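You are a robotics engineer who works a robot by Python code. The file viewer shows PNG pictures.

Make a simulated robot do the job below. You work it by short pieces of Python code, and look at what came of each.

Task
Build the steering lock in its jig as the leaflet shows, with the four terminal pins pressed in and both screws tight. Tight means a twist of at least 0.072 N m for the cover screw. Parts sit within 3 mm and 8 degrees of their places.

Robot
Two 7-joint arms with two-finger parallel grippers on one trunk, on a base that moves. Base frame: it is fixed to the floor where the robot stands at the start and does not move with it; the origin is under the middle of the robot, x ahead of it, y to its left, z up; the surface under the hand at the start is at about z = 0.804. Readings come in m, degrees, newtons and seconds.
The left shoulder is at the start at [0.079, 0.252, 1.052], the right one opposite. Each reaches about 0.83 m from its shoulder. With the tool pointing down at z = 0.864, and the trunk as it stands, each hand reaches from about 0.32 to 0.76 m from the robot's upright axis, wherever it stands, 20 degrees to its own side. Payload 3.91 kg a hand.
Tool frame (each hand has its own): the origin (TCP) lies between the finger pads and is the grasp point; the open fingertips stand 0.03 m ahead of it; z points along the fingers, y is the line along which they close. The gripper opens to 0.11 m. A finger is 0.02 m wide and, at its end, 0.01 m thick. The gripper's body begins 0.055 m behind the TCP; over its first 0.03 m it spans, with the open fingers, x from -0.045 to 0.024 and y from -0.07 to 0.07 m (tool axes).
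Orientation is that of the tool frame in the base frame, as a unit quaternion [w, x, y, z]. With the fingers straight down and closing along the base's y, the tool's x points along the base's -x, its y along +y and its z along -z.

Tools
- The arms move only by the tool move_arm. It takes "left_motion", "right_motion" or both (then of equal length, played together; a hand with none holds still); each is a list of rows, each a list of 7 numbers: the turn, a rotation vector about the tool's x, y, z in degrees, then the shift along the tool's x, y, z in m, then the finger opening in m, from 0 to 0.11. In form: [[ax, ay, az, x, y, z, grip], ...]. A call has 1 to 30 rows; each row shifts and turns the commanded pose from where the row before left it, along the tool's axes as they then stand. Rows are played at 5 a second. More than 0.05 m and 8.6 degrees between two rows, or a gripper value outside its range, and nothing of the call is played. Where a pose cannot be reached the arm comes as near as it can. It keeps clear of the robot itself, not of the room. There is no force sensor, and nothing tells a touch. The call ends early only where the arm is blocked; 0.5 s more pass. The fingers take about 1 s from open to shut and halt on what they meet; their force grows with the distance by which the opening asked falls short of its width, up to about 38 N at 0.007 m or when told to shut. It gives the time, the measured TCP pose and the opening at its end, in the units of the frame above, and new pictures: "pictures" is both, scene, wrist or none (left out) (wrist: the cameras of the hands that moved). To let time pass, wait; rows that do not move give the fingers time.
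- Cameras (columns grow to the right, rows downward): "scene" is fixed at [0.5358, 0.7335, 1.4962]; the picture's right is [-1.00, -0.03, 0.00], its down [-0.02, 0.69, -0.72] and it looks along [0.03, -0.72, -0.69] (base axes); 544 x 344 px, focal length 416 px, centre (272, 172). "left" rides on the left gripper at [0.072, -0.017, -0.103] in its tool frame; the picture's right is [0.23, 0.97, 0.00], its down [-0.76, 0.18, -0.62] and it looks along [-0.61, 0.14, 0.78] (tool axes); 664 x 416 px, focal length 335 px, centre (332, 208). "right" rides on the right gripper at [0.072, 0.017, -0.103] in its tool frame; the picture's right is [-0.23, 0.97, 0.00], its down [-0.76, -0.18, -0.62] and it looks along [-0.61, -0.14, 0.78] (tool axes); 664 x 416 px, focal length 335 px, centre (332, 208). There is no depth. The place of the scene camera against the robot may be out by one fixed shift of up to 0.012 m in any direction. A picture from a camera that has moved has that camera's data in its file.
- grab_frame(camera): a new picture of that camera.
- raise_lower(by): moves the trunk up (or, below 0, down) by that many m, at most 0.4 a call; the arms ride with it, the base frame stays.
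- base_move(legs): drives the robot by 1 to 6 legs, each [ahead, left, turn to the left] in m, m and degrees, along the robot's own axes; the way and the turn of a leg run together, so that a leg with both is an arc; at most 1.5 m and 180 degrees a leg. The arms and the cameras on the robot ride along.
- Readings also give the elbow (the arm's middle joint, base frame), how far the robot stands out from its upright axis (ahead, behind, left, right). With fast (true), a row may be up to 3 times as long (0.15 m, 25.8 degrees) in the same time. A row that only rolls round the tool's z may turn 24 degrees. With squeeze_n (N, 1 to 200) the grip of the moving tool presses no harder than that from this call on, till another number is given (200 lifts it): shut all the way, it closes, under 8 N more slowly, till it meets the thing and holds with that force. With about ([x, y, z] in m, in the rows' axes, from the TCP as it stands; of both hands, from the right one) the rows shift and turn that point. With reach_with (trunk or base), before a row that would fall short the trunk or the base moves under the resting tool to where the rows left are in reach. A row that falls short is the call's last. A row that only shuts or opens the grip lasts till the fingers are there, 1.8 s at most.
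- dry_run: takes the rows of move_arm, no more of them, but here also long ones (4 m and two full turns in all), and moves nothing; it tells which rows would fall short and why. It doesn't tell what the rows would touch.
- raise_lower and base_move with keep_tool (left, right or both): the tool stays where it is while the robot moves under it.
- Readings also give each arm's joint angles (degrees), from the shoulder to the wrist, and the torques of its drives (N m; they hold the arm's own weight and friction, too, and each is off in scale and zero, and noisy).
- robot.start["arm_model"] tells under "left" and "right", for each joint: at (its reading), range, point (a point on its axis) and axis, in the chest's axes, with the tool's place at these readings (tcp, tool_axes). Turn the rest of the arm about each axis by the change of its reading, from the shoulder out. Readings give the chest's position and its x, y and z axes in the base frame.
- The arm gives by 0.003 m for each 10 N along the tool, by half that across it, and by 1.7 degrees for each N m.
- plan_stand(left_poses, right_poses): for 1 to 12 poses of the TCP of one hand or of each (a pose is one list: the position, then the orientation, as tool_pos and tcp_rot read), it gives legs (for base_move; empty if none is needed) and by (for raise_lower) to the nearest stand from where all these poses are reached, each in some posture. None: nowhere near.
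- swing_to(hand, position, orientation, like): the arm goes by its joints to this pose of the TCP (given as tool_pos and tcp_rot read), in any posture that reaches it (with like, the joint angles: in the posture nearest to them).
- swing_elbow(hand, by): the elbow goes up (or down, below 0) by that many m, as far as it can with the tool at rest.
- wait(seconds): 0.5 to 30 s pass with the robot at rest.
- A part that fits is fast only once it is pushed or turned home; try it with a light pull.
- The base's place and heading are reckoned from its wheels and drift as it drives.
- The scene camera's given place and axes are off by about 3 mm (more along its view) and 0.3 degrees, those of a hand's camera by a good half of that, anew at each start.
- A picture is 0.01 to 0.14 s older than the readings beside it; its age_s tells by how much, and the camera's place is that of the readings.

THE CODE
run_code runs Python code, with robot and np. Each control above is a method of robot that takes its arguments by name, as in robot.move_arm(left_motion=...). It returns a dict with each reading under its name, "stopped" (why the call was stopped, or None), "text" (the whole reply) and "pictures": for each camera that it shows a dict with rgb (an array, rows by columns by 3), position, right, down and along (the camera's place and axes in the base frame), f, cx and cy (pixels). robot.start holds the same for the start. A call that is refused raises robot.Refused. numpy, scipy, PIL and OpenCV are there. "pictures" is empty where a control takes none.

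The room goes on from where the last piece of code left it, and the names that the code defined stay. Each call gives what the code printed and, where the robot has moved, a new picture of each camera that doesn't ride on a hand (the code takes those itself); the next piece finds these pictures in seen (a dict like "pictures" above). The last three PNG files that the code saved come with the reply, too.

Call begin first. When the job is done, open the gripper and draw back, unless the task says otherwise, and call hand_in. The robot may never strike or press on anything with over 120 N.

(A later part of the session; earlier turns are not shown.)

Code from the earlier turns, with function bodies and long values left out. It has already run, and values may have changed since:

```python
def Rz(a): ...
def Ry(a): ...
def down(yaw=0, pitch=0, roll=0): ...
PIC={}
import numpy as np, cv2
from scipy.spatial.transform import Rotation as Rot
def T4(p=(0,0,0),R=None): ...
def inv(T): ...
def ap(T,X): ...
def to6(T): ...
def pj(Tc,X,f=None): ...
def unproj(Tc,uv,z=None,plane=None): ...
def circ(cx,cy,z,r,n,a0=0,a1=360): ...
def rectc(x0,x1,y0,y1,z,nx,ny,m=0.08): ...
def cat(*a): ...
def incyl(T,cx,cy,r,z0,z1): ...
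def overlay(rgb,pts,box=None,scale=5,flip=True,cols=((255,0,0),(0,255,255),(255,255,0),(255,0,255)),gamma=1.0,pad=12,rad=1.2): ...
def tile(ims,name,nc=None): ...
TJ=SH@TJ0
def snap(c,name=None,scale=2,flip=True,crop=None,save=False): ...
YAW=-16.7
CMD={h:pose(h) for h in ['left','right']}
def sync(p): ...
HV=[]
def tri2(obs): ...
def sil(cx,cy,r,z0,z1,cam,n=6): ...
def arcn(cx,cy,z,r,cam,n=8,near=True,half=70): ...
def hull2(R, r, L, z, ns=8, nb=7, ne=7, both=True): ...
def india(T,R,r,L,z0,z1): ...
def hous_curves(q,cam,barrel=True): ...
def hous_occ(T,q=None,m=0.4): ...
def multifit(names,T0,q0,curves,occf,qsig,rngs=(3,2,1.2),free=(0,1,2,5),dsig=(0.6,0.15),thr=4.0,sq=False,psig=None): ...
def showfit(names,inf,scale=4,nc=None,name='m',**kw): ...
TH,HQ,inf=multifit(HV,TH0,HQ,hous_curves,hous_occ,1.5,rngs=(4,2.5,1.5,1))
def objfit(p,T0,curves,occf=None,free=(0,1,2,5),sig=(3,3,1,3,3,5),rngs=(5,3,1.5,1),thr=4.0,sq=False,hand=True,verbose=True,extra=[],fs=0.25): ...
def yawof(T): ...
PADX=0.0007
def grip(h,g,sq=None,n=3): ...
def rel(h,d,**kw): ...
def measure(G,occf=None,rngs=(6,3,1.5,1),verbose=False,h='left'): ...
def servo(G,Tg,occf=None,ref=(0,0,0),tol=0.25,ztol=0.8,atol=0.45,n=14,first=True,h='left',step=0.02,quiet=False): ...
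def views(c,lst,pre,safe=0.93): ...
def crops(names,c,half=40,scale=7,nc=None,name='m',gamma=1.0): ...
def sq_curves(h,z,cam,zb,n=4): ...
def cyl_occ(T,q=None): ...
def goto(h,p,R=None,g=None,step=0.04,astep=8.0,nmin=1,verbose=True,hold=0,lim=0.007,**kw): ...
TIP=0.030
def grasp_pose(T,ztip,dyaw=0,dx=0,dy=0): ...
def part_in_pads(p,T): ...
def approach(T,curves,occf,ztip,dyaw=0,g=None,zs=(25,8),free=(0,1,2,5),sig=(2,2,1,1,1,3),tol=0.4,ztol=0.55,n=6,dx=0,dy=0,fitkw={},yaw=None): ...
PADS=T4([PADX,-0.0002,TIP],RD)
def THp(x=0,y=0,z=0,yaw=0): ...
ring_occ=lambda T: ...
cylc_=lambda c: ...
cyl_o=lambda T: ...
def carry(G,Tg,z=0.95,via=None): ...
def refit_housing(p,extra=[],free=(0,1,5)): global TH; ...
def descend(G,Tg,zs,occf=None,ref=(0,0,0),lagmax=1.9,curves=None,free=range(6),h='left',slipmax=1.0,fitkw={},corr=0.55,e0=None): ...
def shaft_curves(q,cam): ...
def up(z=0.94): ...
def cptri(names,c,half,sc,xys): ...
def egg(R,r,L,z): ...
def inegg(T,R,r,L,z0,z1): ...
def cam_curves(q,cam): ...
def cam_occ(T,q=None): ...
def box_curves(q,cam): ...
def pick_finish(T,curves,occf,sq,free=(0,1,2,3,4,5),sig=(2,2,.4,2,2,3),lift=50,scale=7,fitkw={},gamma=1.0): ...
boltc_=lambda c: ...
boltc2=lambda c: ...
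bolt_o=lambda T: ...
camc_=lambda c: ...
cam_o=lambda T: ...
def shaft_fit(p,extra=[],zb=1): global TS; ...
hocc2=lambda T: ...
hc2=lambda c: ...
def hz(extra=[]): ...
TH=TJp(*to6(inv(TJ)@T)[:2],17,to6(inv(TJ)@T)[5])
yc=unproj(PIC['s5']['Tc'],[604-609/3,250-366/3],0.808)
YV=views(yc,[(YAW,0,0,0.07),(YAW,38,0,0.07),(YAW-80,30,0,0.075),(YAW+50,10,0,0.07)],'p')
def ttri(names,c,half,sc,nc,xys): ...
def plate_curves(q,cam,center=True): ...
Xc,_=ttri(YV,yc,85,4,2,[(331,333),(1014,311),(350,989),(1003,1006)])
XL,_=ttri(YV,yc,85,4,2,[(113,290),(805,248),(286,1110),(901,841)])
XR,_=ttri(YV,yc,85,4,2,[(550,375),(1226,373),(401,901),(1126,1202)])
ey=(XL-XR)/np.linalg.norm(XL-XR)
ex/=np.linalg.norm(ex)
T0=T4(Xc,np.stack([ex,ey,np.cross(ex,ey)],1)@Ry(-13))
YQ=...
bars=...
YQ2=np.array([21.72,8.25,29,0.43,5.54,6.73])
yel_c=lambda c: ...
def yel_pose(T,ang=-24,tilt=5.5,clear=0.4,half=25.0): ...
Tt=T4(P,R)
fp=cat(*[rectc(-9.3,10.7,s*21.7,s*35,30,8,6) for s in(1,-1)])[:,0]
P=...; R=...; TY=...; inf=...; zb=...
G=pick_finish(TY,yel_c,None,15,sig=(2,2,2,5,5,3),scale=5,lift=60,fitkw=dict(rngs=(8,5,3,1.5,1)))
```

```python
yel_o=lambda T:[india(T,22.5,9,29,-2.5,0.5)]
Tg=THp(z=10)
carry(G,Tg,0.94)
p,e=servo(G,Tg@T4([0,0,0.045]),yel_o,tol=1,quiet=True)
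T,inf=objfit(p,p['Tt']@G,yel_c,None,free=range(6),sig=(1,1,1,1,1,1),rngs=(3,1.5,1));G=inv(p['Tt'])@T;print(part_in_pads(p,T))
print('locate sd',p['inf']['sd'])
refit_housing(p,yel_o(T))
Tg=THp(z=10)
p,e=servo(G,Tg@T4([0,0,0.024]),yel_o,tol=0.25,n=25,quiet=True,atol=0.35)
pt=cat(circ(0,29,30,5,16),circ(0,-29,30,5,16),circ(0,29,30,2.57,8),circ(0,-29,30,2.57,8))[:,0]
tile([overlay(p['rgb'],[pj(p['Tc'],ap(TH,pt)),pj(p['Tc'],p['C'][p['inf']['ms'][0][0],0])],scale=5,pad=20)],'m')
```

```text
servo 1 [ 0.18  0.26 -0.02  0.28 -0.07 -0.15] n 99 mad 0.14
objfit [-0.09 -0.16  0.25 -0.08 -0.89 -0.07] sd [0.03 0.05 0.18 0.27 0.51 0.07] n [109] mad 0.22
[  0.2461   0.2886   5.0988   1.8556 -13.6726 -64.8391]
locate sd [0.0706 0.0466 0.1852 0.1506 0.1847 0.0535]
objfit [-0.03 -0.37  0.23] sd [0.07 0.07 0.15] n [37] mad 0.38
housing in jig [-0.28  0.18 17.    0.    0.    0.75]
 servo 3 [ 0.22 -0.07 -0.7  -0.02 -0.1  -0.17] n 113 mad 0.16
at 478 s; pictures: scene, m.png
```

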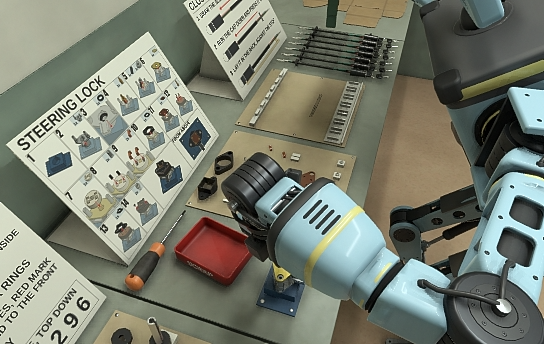

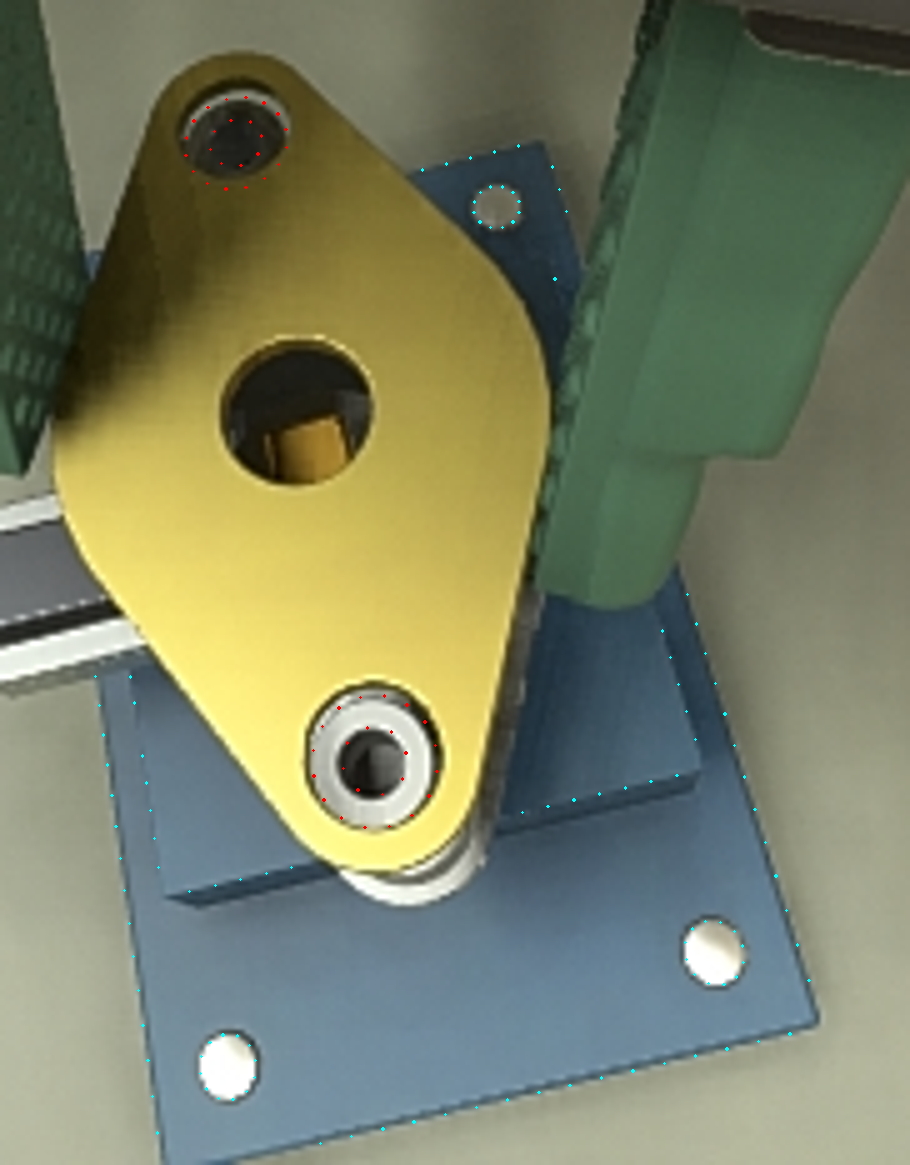

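```python
p,e=descend(G,Tg,[21.5,20,18,15,12,9,6,4],yel_o,e0=e,lagmax=1.8,curves=yel_c,slipmax=1.5,corr=0.5)
tile([overlay(p['rgb'],[p['pinf']['uv']],scale=5,pad=30)],'m')
```

```text
z cmd 21.5 is [-0.14  0.86 22.17 -0.05 -0.09 -0.17] lag 0.67 slip [ 0.03 -0.14  0.16  0.19 -0.21  0.01] mad 0.13 tq [12.39, 0.91, 8.43, 1.22]
 z cmd 20.0 is [ 0.59  0.16 21.01 -0.03 -0.08 -0.15] lag 1.01 slip [ 0.02 -0.04  0.13 -0.13  0.48 -0.14] mad 0.15 tq [12.65, 0.07, 8.02, 0.87]
 z cmd 18.0 is [ 0.57  0.24 18.6  -0.1  -0.12 -0.15] lag 0.60 slip [-0.02 -0.04  0.16 -0.43 -0.25  0.  ] mad 0.13 tq [12.57, 1.03, 8.24, 1.21]
 z cmd 15.0 is [-0.16  0.36 15.98  0.   -0.17 -0.15] lag 0.98 slip [ 0.03 -0.08  0.26 -0.64 -0.16  0.11] mad 0.13 tq [11.91, 0.72, 8.47, 1.26]
 z cmd 12.0 is [ 0.13  0.26 12.86 -0.   -0.01 -0.17] lag 0.86 slip [ 0.03 -0.11  0.32 -0.48 -0.21  0.1 ] mad 0.15 tq [12.16, 0.65, 8.13, 1.8]
 z cmd 9.0 is [ 0.16  0.35  9.41 -0.06 -0.02 -0.16] lag 0.41 slip [ 0.03 -0.11  0.35 -0.57 -0.4   0.09] mad 0.13 tq [12.58, 1.59, 8.8, 1.21]
 z cmd 6.0 is [ 0.02  0.3   6.26 -0.03 -0.06 -0.16] lag 0.26 slip [ 0.04 -0.15  0.54 -0.92 -0.03  0.15] mad 0.15 tq [13.05, 1.57, 8.45, 1.77]
 z cmd 4.0 is [-0.05  0.23  3.95 -0.03 -0.04 -0.17] lag -0.05 slip [ 0.04 -0.1   0.4  -0.52  0.02  0.05] mad 0.15 tq [12.06, 1.71, 8.17, 1.82]
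at 482 s; pictures: scene, m.png
```

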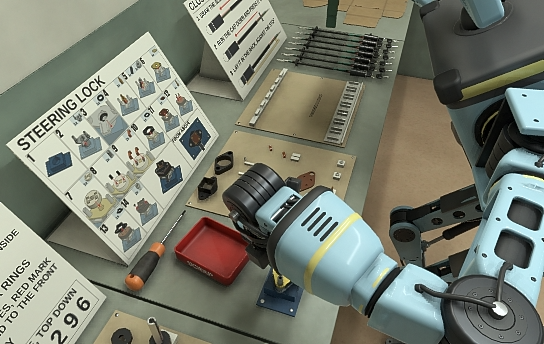

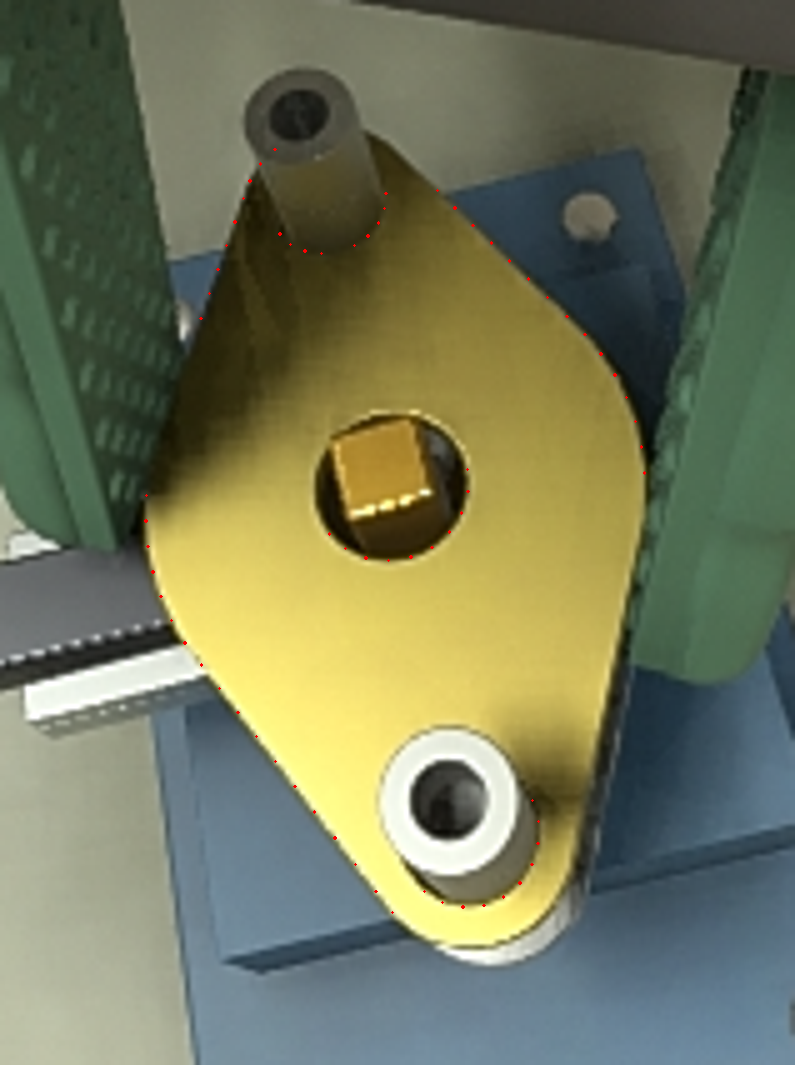

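```python
grip('left',0.050)
goto('left',CMD['left'][0]-CMD['left'][1][:,2]*0.012,hold=1,step=0.004,verbose=False)
p=measure(None);T,inf=objfit(p,Tg,yel_c,lambda T:hous_occ(TH)[3:],free=range(6),sig=(1,1,3,2,2,1));print('plate',to6(inv(TH)@T));assert (inv(TH)@T)[2,3]<0.0125
rel('left',(0,0,35),step=0.01,verbose=False);grip('left',0.07)
JOCC=hocc2(TH)+bolt_o(THp(-28.5,0,7))+yel_o(Tg)
def posts_curves(cam,zmin=11):
    c=[]
    for s in(1,-1): c+=[circ(0,s*29,29.92,2.57,14),arcn(0,s*29,29.92,4.95,cam,10,False,85)]+([sil(0,s*29,4.95,zmin,30,cam,10)] if zmin<28 else [])
    return cat(*c)
def refit_posts(p,extra=[],zmin=11):
    global TH
    TH,inf=objfit(p,TH,lambda c:posts_curves(c,zmin),lambda T:hous_occ(T)[3:],free=(0,1,5),sig=(.5,.5,.3,.3,.3,.5),extra=extra,rngs=(2,1.2),verbose=False)
    print('housing in jig',np.round(to6(inv(TJ)@TH),2),inf['n'],np.round(inf['sd'],2),'mad %.2f'%inf['mad']);return inf
VV=[]
for i,(y,pt) in enumerate([(YAW+50,25),(YAW,0),(YAW-50,25)]):
    R=down(y,pt);goto('left',ap(TH,[0,0,0.015])-R@np.array([0,0,0.075]),R,hold=1,verbose=False)
    p=measure(None,verbose=True);sync(p);refit_posts(p);PIC['v%d'%i]=p;VV.append('v%d'%i)
Ta,_,inf=multifit(VV,THp(z=10),YQ2,plate_curves,lambda T,q:hous_occ(TH)[3:]+[incyl(TH,0,0,5.6,0,21)],0.01,rngs=(2,1.2),free=range(6),psig=[1,1,1,3,3,3]);print('plate',to6(inv(TH)@Ta))
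TS,q_,inf2=multifit(VV,THp(),np.array([3.8,19.78]),lambda q,c:sq_curves(q[0],q[1],c,11),lambda T,q:hous_occ(TH)[3:]+cyl_occ(T)[1:2],0.05,rngs=(2,1.2),psig=[1,1,.1,3]);print('shaft',to6(inv(TH)@TS),inf2['sd'])
tile([overlay(PIC[k]['rgb'],[inf['uv'][i],inf2['uv'][i]],scale=4,pad=30) for i,k in enumerate(VV)],'m0')
rc=unproj(PIC['s0']['Tc'],[604-848/3,250-226/3],0.814);print(rc)
up(0.93);goto('left',[rc[0],rc[1],0.92],down(YAW),verbose=False)
OV=views(rc,[(YAW,0,0,0.055),(YAW,-16,0,0.055),(YAW,35,0,0.06),(YAW-80,15,0,0.06)],'o')
crops(OV,rc,name='m1',half=45,scale=7,nc=2)
```

```text
grip 0.0497 None
objfit [-0.06  0.13  1.85 -0.74 -0.39 -0.01] sd [0.03 0.05 0.21 0.4  0.5  0.09] n [106] mad 0.12
plate [-0.0572  0.1346 11.8507 -0.7379 -0.3876 -0.0074]
grip 0.0699 None
locate [ 1.62 -0.22  0.88 -0.08  0.1   0.08] n [72] mad 0.09 sd [0.11 0.11 0.19 0.09 0.17 0.11]
housing in jig [ 0.    0.5  17.    0.    0.    0.73] [88] [0.04 0.04 0.06] mad 0.19
locate [-0.8   0.77 -0.05 -0.15  0.17 -0.25] n [136] mad 0.12 sd [0.04 0.06 0.11 0.12 0.12 0.04]
housing in jig [ 0.04  0.21 17.    0.    0.    0.63] [86] [0.03 0.03 0.07] mad 0.14
locate [-0.5   0.07 -0.58 -0.07  0.08  0.17] n [96] mad 0.10 sd [0.05 0.07 0.12 0.09 0.09 0.06]
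housing in jig [-0.02  0.34 17.    0.    0.    0.67] [88] [0.04 0.04 0.06] mad 0.19
fit n [99, 96, 92] mad 0.15
plate [-0.3803  0.1899 11.4215 -0.0748  0.0041  0.0378]
fit n [30, 29, 29] mad 0.25
shaft [-0.3188 -0.0824 -0.0166  0.      0.      1.0571] [0.0203 0.0476 0.0765 0.0679 0.079  0.7894 0.0734 0.0772 0.0785 0.0225 0.0225 0.0225 0.0724 0.0675 0.0873 0.0225 0.0225 0.0225 0.0715 0.0804 0.0787
 0.0225 0.0225 0.0225]
[0.5146 0.1402 0.814 ]
left at [0.4889 0.148  0.8647] err mm [ 7.2 -2.1  1.6] rot err [ 2.34  6.33 -0.01] grip 0.0699 t 498.0
!!! SHORT None ['left hand out of reach, approached as far as the arm can: row 7 (row 7: joint 4 at its end (1 is at the shoulder); short by 0.008 m and 7.0 degrees)']
Traceback (most recent call last):
  File "code69", line 24, in <module>
    OV=views(rc,[(YAW,0,0,0.055),(YAW,-16,0,0.055),(YAW,35,0,0.06),(YAW-80,15,0,0.06)],'o')
  File "code37", line 7, in views
    goto('left',p,R,hold=1,verbose=False);snap('left',pre+str(i));out.append(pre+str(i))
    ~~~~^^^^^^^^^^^^^^^^^^^^^^^^^^^^^^^^^
  File "code40", line 21, in goto
    print('!!! SHORT',r['stopped'],[l for l in r['text'].split('\n') if 'reach' in l or 'block' in l]);CMD[h]=(p1,R1);raise RuntimeError('short')
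                                                                                                                      ^^^^^^^^^^^^^^^^^^^^^^^^^^^
RuntimeError: short
at 498 s; pictures: scene
```

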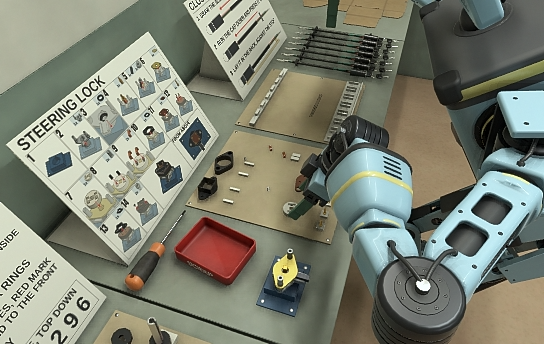

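```python
snap('left','o2')
OV=['o0','o1','o2']
goto('left',[rc[0],rc[1],0.89],down(YAW-30,5),verbose=False)
OV+=views(rc,[(YAW-80,15,0,0.06)],'oo')
crops(OV,rc,name='m1',half=45,scale=7,nc=2)
def hq2(q,cam):
    return cat(hous_curves(HQ,cam),*[arcn(0,s*29,q[0],6.96-0.3,cam,10,True,60) for s in(1,-1)])
Th0=T4([0.6306746,-0.0842633,0.8418613],Rz(-12.0256))
_,q_,inf=multifit(HV,Th0,np.array([9.0]),hq2,lambda T,q:hous_occ(T),2.0,rngs=(3,2,1.2));print('shoulder',q_)
tile([overlay(PIC['h1']['rgb'],[inf['uv'][1]],scale=5,pad=10),overlay(PIC['v0']['rgb'],[pj(PIC['v0']['Tc'],ap(TH,np.array([[40,40,0],[-45,-40,0],[0,40,30],[0,-40,-10]])*1e-3))],scale=5,pad=10)],'m2')
```

```text
fit n [211, 229, 217, 217, 215] mad 0.16
shoulder [7.7356]
at 501 s; pictures: scene, m1.png, m2.png
```

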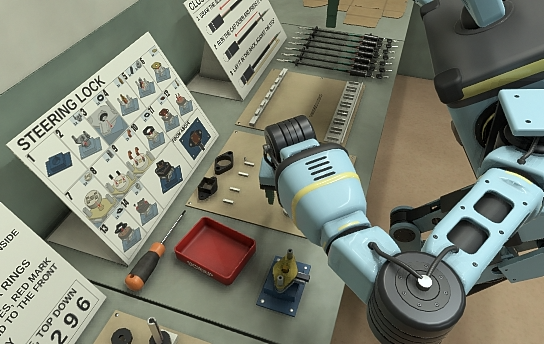

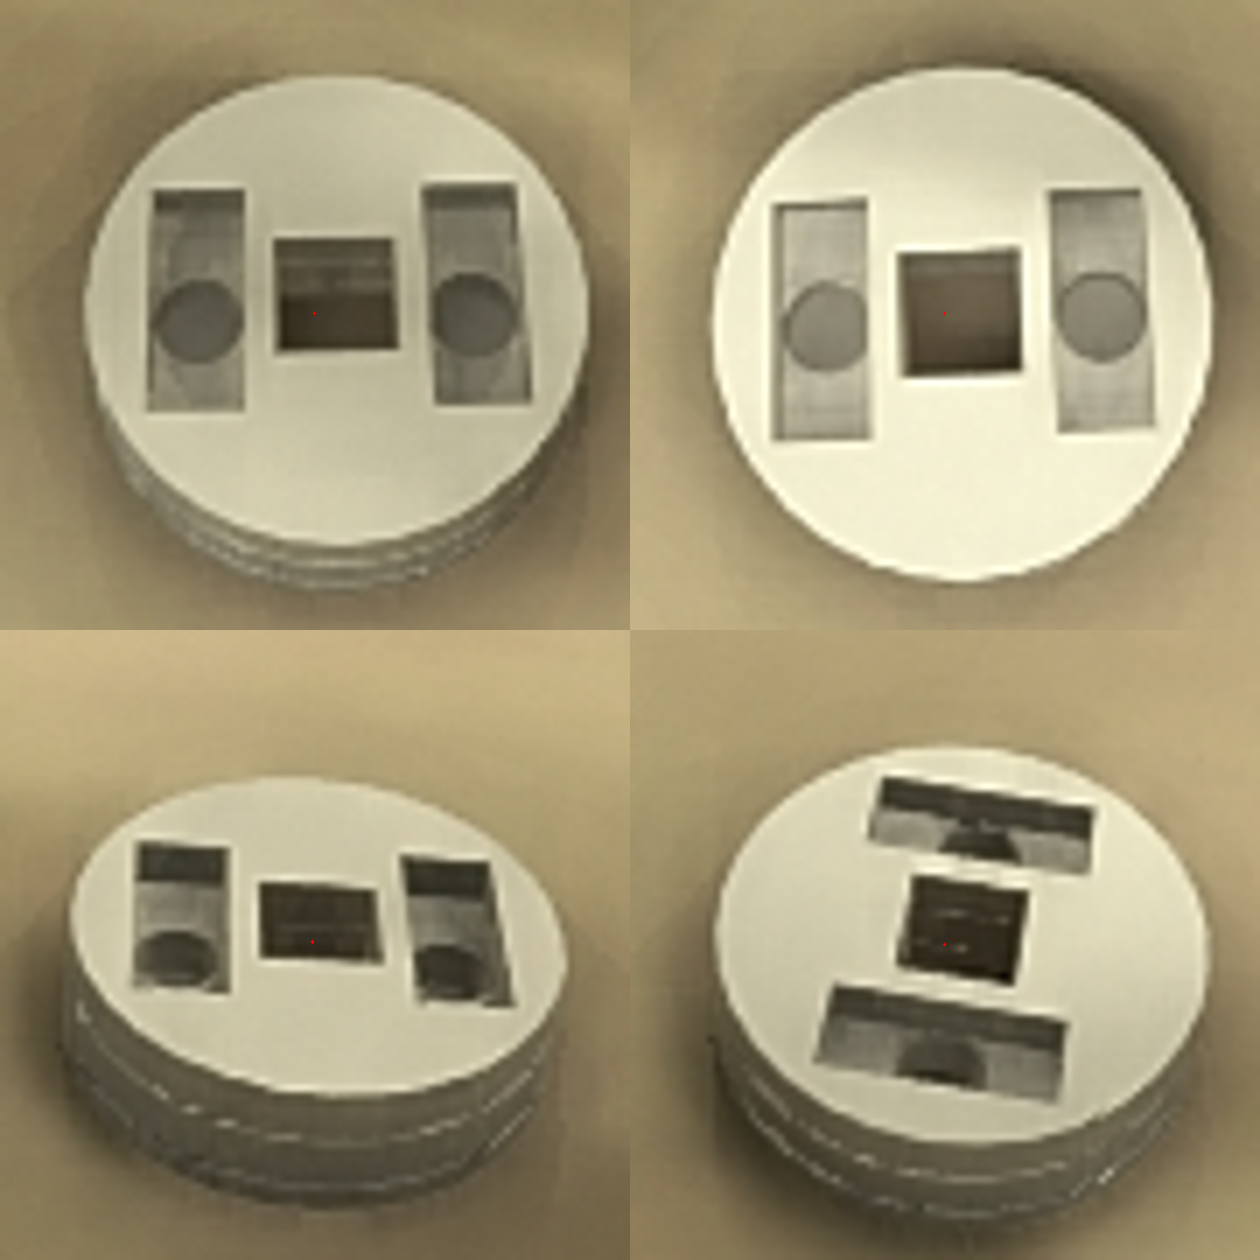

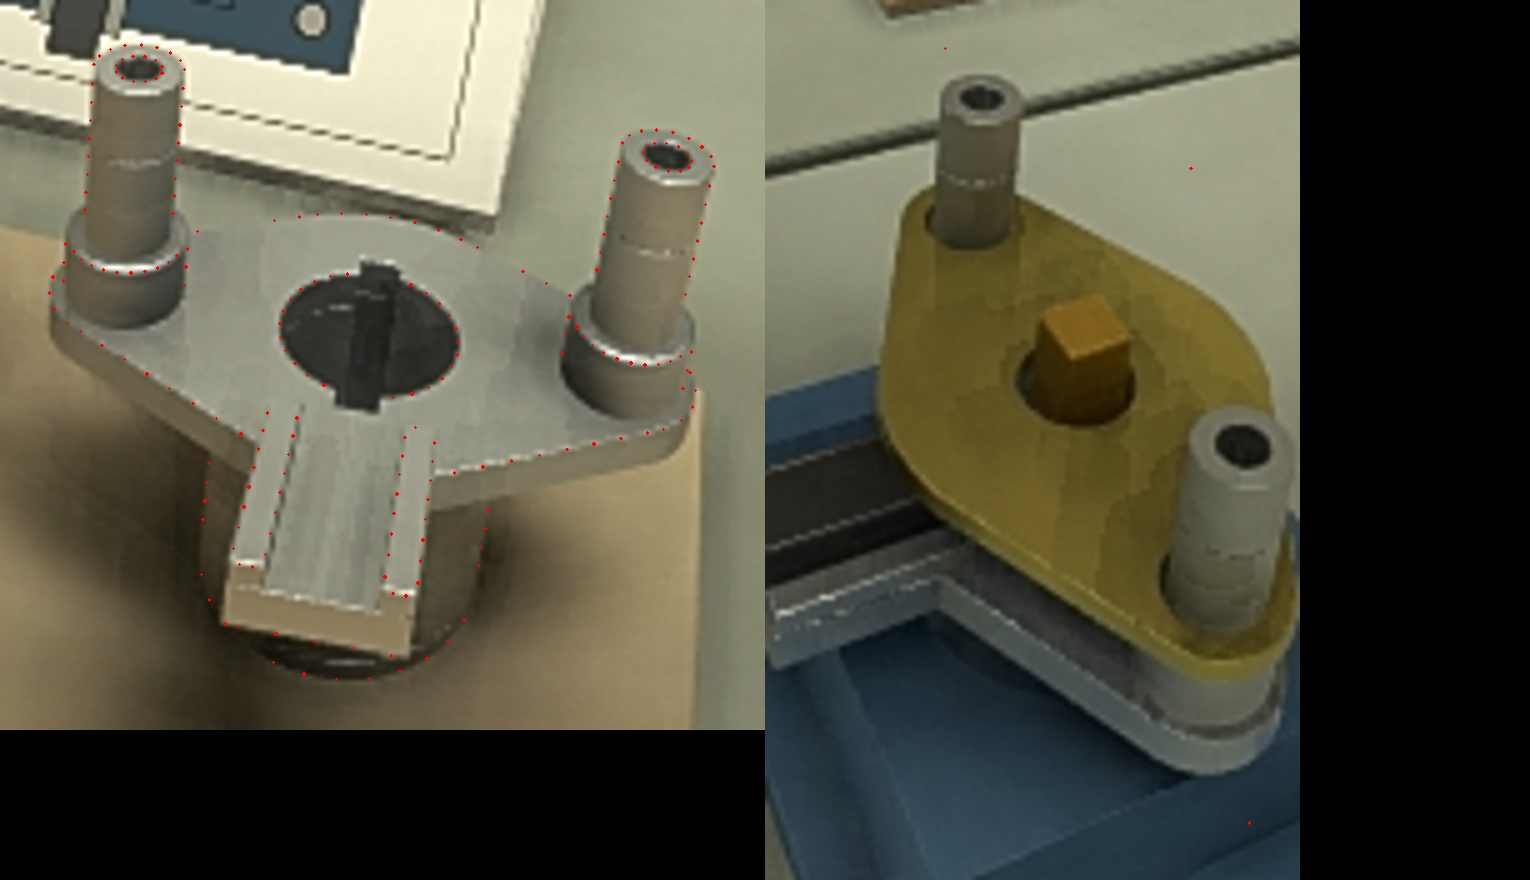

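```python
def rot_top(q,nn=1):
    R,h,py,px,pw=q[:5]
    return cat(circ(0,0,0,R,40),rectc(-h,h,-h,h,0,6,6,0.15),*[rectc(-px,px,s*py-pw,s*py+pw,0,10,4,0.15) for s in(1,-1)])
def rot_curves(q,cam):
    R,h,py,px,pw,t,pd,hr=q
    return cat(rot_top(q),arcn(0,0,-t,R,cam,16,True,70),*[circ(0,s*py,-pd,hr,14) for s in(1,-1)])
def rot_occ(T,q=None):
    R,h,py,px,pw,t,pd,hr=OQ if q is None else q
    Ti=inv(T)
    def f(X):
        Y=ap(Ti,X)*1e3;x=np.abs(Y[...,0]);y=np.abs(Y[...,1])
        return (np.hypot(x,y)<R-0.05)&(Y[...,2]<-0.15)&(Y[...,2]>-t)&~((x<px-0.4)&(np.abs(y-py)<pw-0.2)&(Y[...,2]>-pd-0.1))
    return [f]
Xc,_=ttri(OV,rc,45,7,2,[(336,295),(960,313),(321,922),(963,929)]);XL,_=ttri(OV,rc,45,7,2,[(197,299),(822,320),(182,916),(942,1042)]);XR,_=ttri(OV,rc,45,7,2,[(476,292),(1100,310),(459,930),(981,825)])
y0=np.degrees(np.arctan2(*(XL-XR)[[1,0]]))-90;print(Xc,np.linalg.norm(XL-XR),y0)
TO,OQ,inf=multifit(OV,T4(Xc,Rz(y0)),np.array([17,4.27,9.6,8,3.2,10,4,2.9]),rot_curves,rot_occ,1.0,rngs=(3,2,1.2),psig=[3,3,3,5],dsig=(0.7,0.2))
print(OQ,inf['sd'][:12],to6(TO),inf['dev']);showfit(OV,inf,7,nc=2,name='m1')
```

```text
[0.5143 0.1394 0.8161] 0.01993117514209504 -2.1947432878857
fit n [158, 156, 157, 150] mad 0.15
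[17.841   4.3347  9.9901  8.4396  3.455   9.6258  4.0377  3.2555] [0.0841 0.0271 0.0484 0.0463 0.0214 0.0928 0.0555 0.0276 0.4475 0.3748 0.738  0.1401] [514.3788 139.4236 815.9235   0.       0.      -2.071 ] [[-0.6965  0.8445 -0.184   0.0555 -0.0076 -0.1333]
 [ 0.0457  0.461   0.2872  0.0346  0.0728  0.0362]
 [-0.3623 -0.4394  0.2054 -0.0071 -0.0439  0.0392]
 [ 1.0093 -0.869  -0.3008 -0.0228  0.0157  0.0576]]
at 501 s; pictures: m1.png
```

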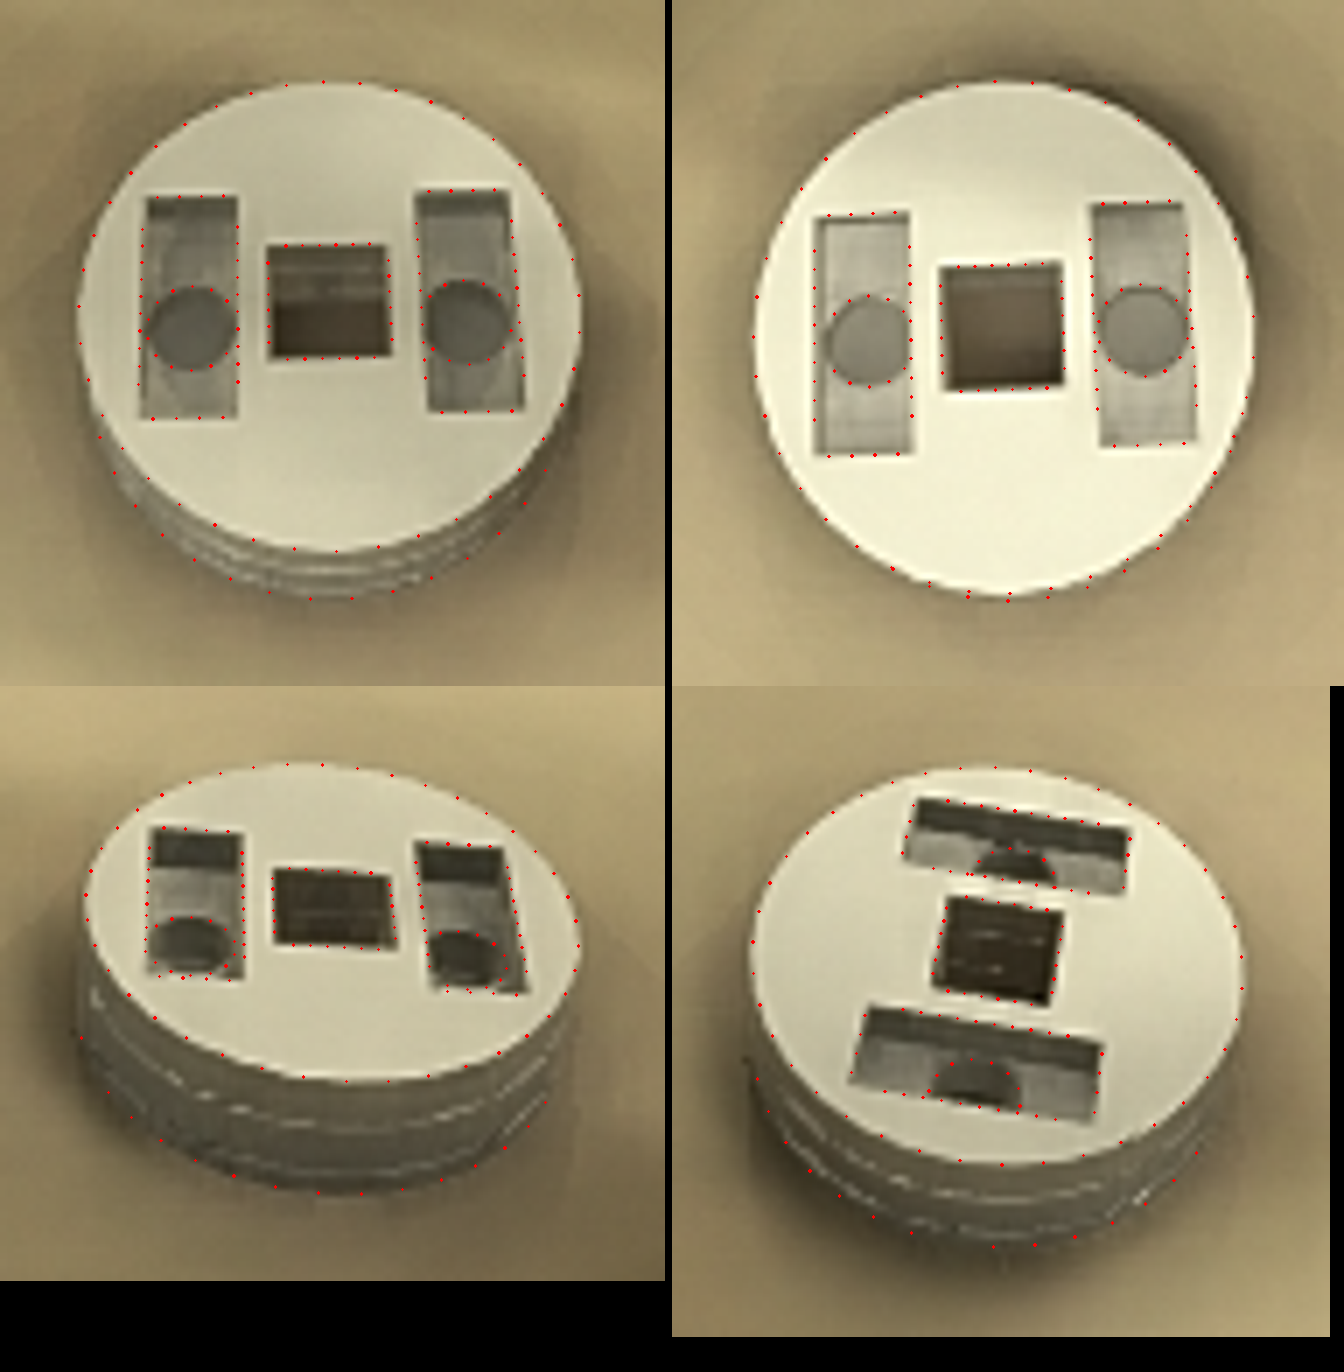

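```python
rotc_=lambda c:rot_curves(OQ,c)
goto('left',[rc[0],rc[1],0.89],down(yawof(TO)-50),g=0.046,verbose=False,hold=2)
TO,p,inf=approach(TO,rotc_,rot_occ,-5.5,dyaw=-50,zs=(22,9),sig=(2,2,1.5,1,1,1),tol=0.6)
G=pick_finish(TO,rotc_,rot_occ,15,scale=6,lift=70)
```

```text
objfit [-0.74  0.86  0.36  0.17] sd [0.07 0.05 0.17 0.16] n [157] mad 0.11
objfit [ 0.31  0.41  0.03 -0.43] sd [0.06 0.04 0.14 0.15] n [156] mad 0.12
 at part: tool err [-0.03  0.54 -0.33] in pads [-0.03 -0.54  5.17  0.    0.   50.15] sd [0.06 0.05 0.13 0.14] mad 0.12
grip 0.0348 None
objfit [ 0.49  0.49  0.09  0.04 -0.24 -0.27] sd [0.08 0.06 0.2  0.3  0.29 0.19] n [142] mad 0.16
in pads [-0.09  0.14  5.26  0.15 -0.2  49.88] grip 0.0348
at 509 s; pictures: scene, m.png
```

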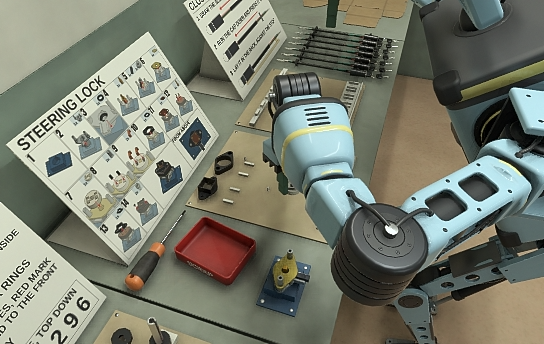

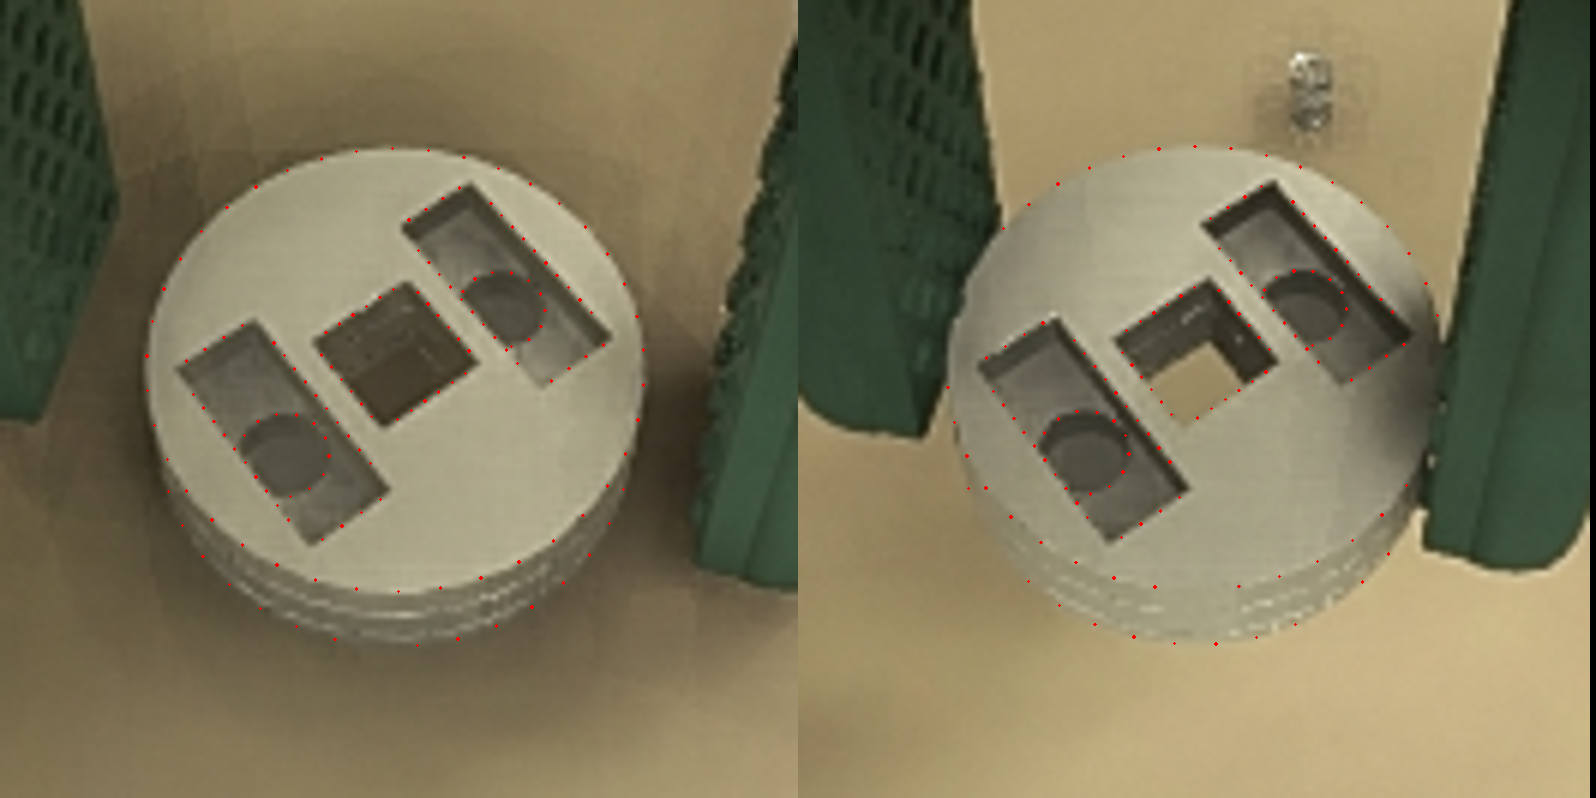

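```python
rot_o=lambda T:[incyl(T,0,0,18.6,-10.5,0.5)]
TS=THp(-0.3,-0.08,0,0.3)
Tg=TS@T4([0,0,0.0214])
carry(G,Tg,0.94)
p=measure(G,rot_o,rngs=(10,6,3,1.5,1),verbose=True);sync(p)
p,e=servo(G,Tg@T4([0,0,0.025]),rot_o,tol=1,quiet=True)
T,inf=objfit(p,p['Tt']@G,rotc_,rot_occ,free=range(6),sig=(1,1,.4,.5,.5,1),rngs=(2,1.2));G=inv(p['Tt'])@T;print(part_in_pads(p,T))
p,e=servo(G,Tg@T4([0,0,0.0105]),rot_o,ref=(0,0,-10),tol=0.22,n=25,quiet=True)
im1=overlay(p['rgb'],[pj(p['Tc'],ap(TS,rectc(-3.8,3.8,-3.8,3.8,19.8,4,4)[:,0]))],scale=7,pad=45)
p,e=descend(G,Tg,[8.5,7,5,3,1,-0.5,-1.5],rot_o,ref=(0,0,-10),e0=e,lagmax=1.7,curves=rotc_)
tile([im1,overlay(p['rgb'],[pj(p['Tc'],ap(TS,rectc(-3.8,3.8,-3.8,3.8,19.8,4,4)[:,0]))],scale=7,pad=45)],'m')
```

```text
locate [-1.13  0.8  -3.32 -0.46  0.29 -0.16] n [101] mad 0.14 sd [0.05 0.05 0.15 0.14 0.13 0.05]
 servo 3 [ 0.27 -0.47 -0.03 -0.14 -0.34 -0.1 ] n 101 mad 0.15
objfit [ 0.07 -0.08 -0.09  0.19 -0.06 -0.02] sd [0.07 0.05 0.16 0.24 0.25 0.17] n [140] mad 0.15
[ 0.0219  0.1473  5.1661  0.3473 -0.1764 49.8608]
 servo 9 [-0.09 -0.17 -0.09  0.06  0.11 -0.14] n 98 mad 0.12
 z cmd 8.5 is [-0.43  0.94  8.16  0.03  0.2  -0.14] lag -0.34 slip [-0.    0.   -0.01 -0.15  0.05 -0.03] mad 0.12 tq [10.71, 2.23, 7.91, 1.59]
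 z cmd 7.0 is [-0.29  0.47  6.63 -0.02  0.17 -0.15] lag -0.37 slip [ 0.01 -0.01 -0.04 -0.19  0.02 -0.04] mad 0.13 tq [10.8, 2.12, 7.64, 0.89]
 z cmd 5.0 is [-0.33  0.51  4.45 -0.01  0.17 -0.13] lag -0.55 slip [ 0.02 -0.01 -0.06 -0.16 -0.   -0.05] mad 0.13 tq [10.93, 2.12, 7.82, 1.72]
 z cmd 3.0 is [ 0.04 -0.47  2.36  0.    0.17 -0.11] lag -0.64 slip [-0.04  0.02  0.04 -0.1  -0.03 -0.04] mad 0.14 tq [11.22, 1.34, 7.78, 1.55]
 z cmd 1.0 is [ 0.09 -0.52  1.05 -0.05  0.11 -0.14] lag 0.05 slip [-0.01  0.01 -0.01 -0.09 -0.1  -0.03] mad 0.15 tq [10.84, 2.02, 8.26, 1.59]
 z cmd -0.5 is [ 0.2  -0.57 -0.23  0.01  0.19 -0.15] lag 0.27 slip [ 0.   -0.   -0.05 -0.13 -0.1  -0.05] mad 0.12 tq [11.29, 1.55, 7.82, 0.93]
 z cmd -1.5 is [-0.25 -0.65  0.52  0.51  0.36  0.12] lag 2.02 slip [-0.08  0.06  0.14  0.    0.01 -0.03] mad 0.14 tq [10.41, 1.9, 6.86, 1.88]
 -> contact
at 525 s; pictures: scene, m.png
```

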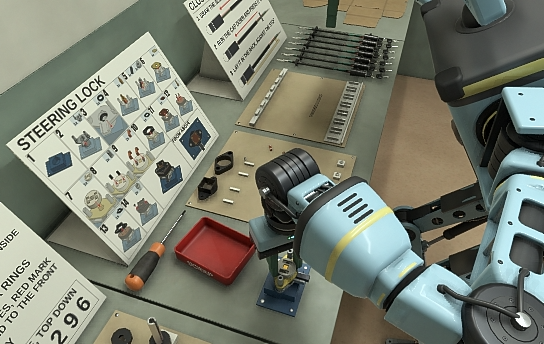

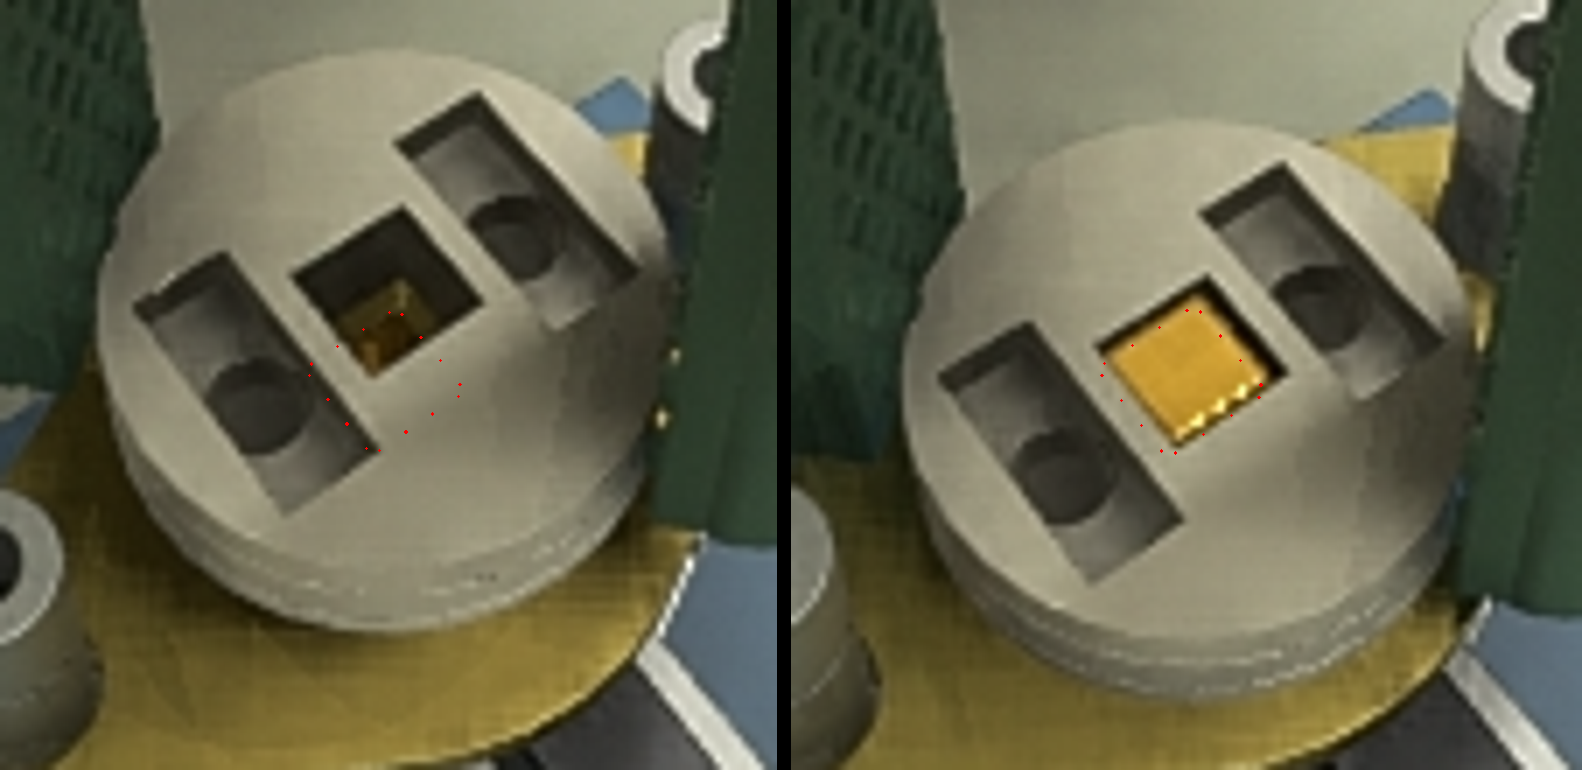

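```python
rel('left',(0,0,1.3),hold=1,verbose=False)
grip('left',0.043)
rel('left',(0,0,8),hold=1,step=0.004,verbose=False)
JOCC=JOCC+rot_o(Tg)
p=measure(None);T,inf=objfit(p,Tg,lambda c:rot_top(OQ),None,sig=(1,1,3,2,2,2));print('rotor',to6(inv(TH)@T));assert (inv(TH)@T)[2,3]<0.0225
rel('left',(0,0,30),step=0.01,verbose=False);grip('left',0.08)
def survey(lst,z=0.02,d=0.07,zmin=22,extra=[]):
    VV=[]
    for i,(y,pt) in enumerate(lst):
        R=down(y,pt);goto('left',ap(TH,[0,0,z])-R@np.array([0,0,d]),R,hold=1,verbose=False)
        p=measure(None,verbose=True);sync(p)
        if zmin is not None: refit_posts(p,zmin=zmin,extra=extra)
        PIC['v%d'%i]=p;VV.append('v%d'%i)
    return VV
VV=survey([(YAW-50,20),(YAW+50,20),(YAW,0)])
TRo,_,inf=multifit(VV,Tg,OQ,rot_curves,lambda T,q:rot_occ(T)+hous_occ(TH)[3:],0.01,rngs=(2,1.2),free=range(6),psig=[1,1,1,1,1,3]);print('rotor',to6(inv(TH)@TRo),inf['sd'][8:14]);showfit(VV,inf,5,name='m1',pad=25)
sp1=unproj(PIC['s3']['Tc'],[604-186/3,250-335/3],0.810);sp2=unproj(PIC['s5']['Tc'],[604-1126/3,250-342/3],0.810);print(sp1,sp2)
up(0.93);goto('left',[sp1[0],sp1[1],0.92],down(YAW),g=0.05,verbose=False)
SV=views(sp1,[(YAW,0,0,0.05),(YAW,35,0,0.05),(YAW-80,35,0,0.055),(YAW+60,15,0,0.05)],'sp')
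crops(SV,sp1,name='m2',half=20,scale=12)
```

```text
grip 0.043 None
objfit [-0.37 -0.37 -0.05 -0.14] sd [0.07 0.05 0.16 0.2 ] n [120] mad 0.14
rotor [-0.6649 -0.4481 21.3529  0.      0.      0.1572]
grip 0.0799 None
locate [ 0.62  0.86 -0.87 -0.12  0.09 -0.01] n [95] mad 0.12 sd [0.05 0.06 0.12 0.1  0.1  0.06]
housing in jig [-0.05  0.35 17.    0.    0.    0.73] [87] [0.04 0.04 0.06] mad 0.18
locate [-0.2   0.    0.77  0.15  0.01  0.2 ] n [70] mad 0.12 sd [0.1  0.1  0.2  0.1  0.18 0.09]
housing in jig [ 0.07  0.48 17.    0.    0.    0.67] [84] [0.03 0.04 0.05] mad 0.17
locate [-1.02  0.12 -0.25  0.05  0.23 -0.15] n [139] mad 0.11 sd [0.04 0.06 0.11 0.12 0.11 0.04]
housing in jig [ 0.05  0.16 17.    0.    0.    0.67] [84] [0.03 0.03 0.07] mad 0.17
fit n [150, 145, 159] mad 0.16
rotor [-0.5911 -0.4706 21.2305 -0.0694 -0.135   0.0306] [0.0667 0.0584 0.0971 0.1141 0.1423 0.1254]
[0.5644 0.0813 0.81  ] [ 0.6266 -0.0234  0.81  ]
at 547 s; pictures: scene, m1.png, m2.png
```

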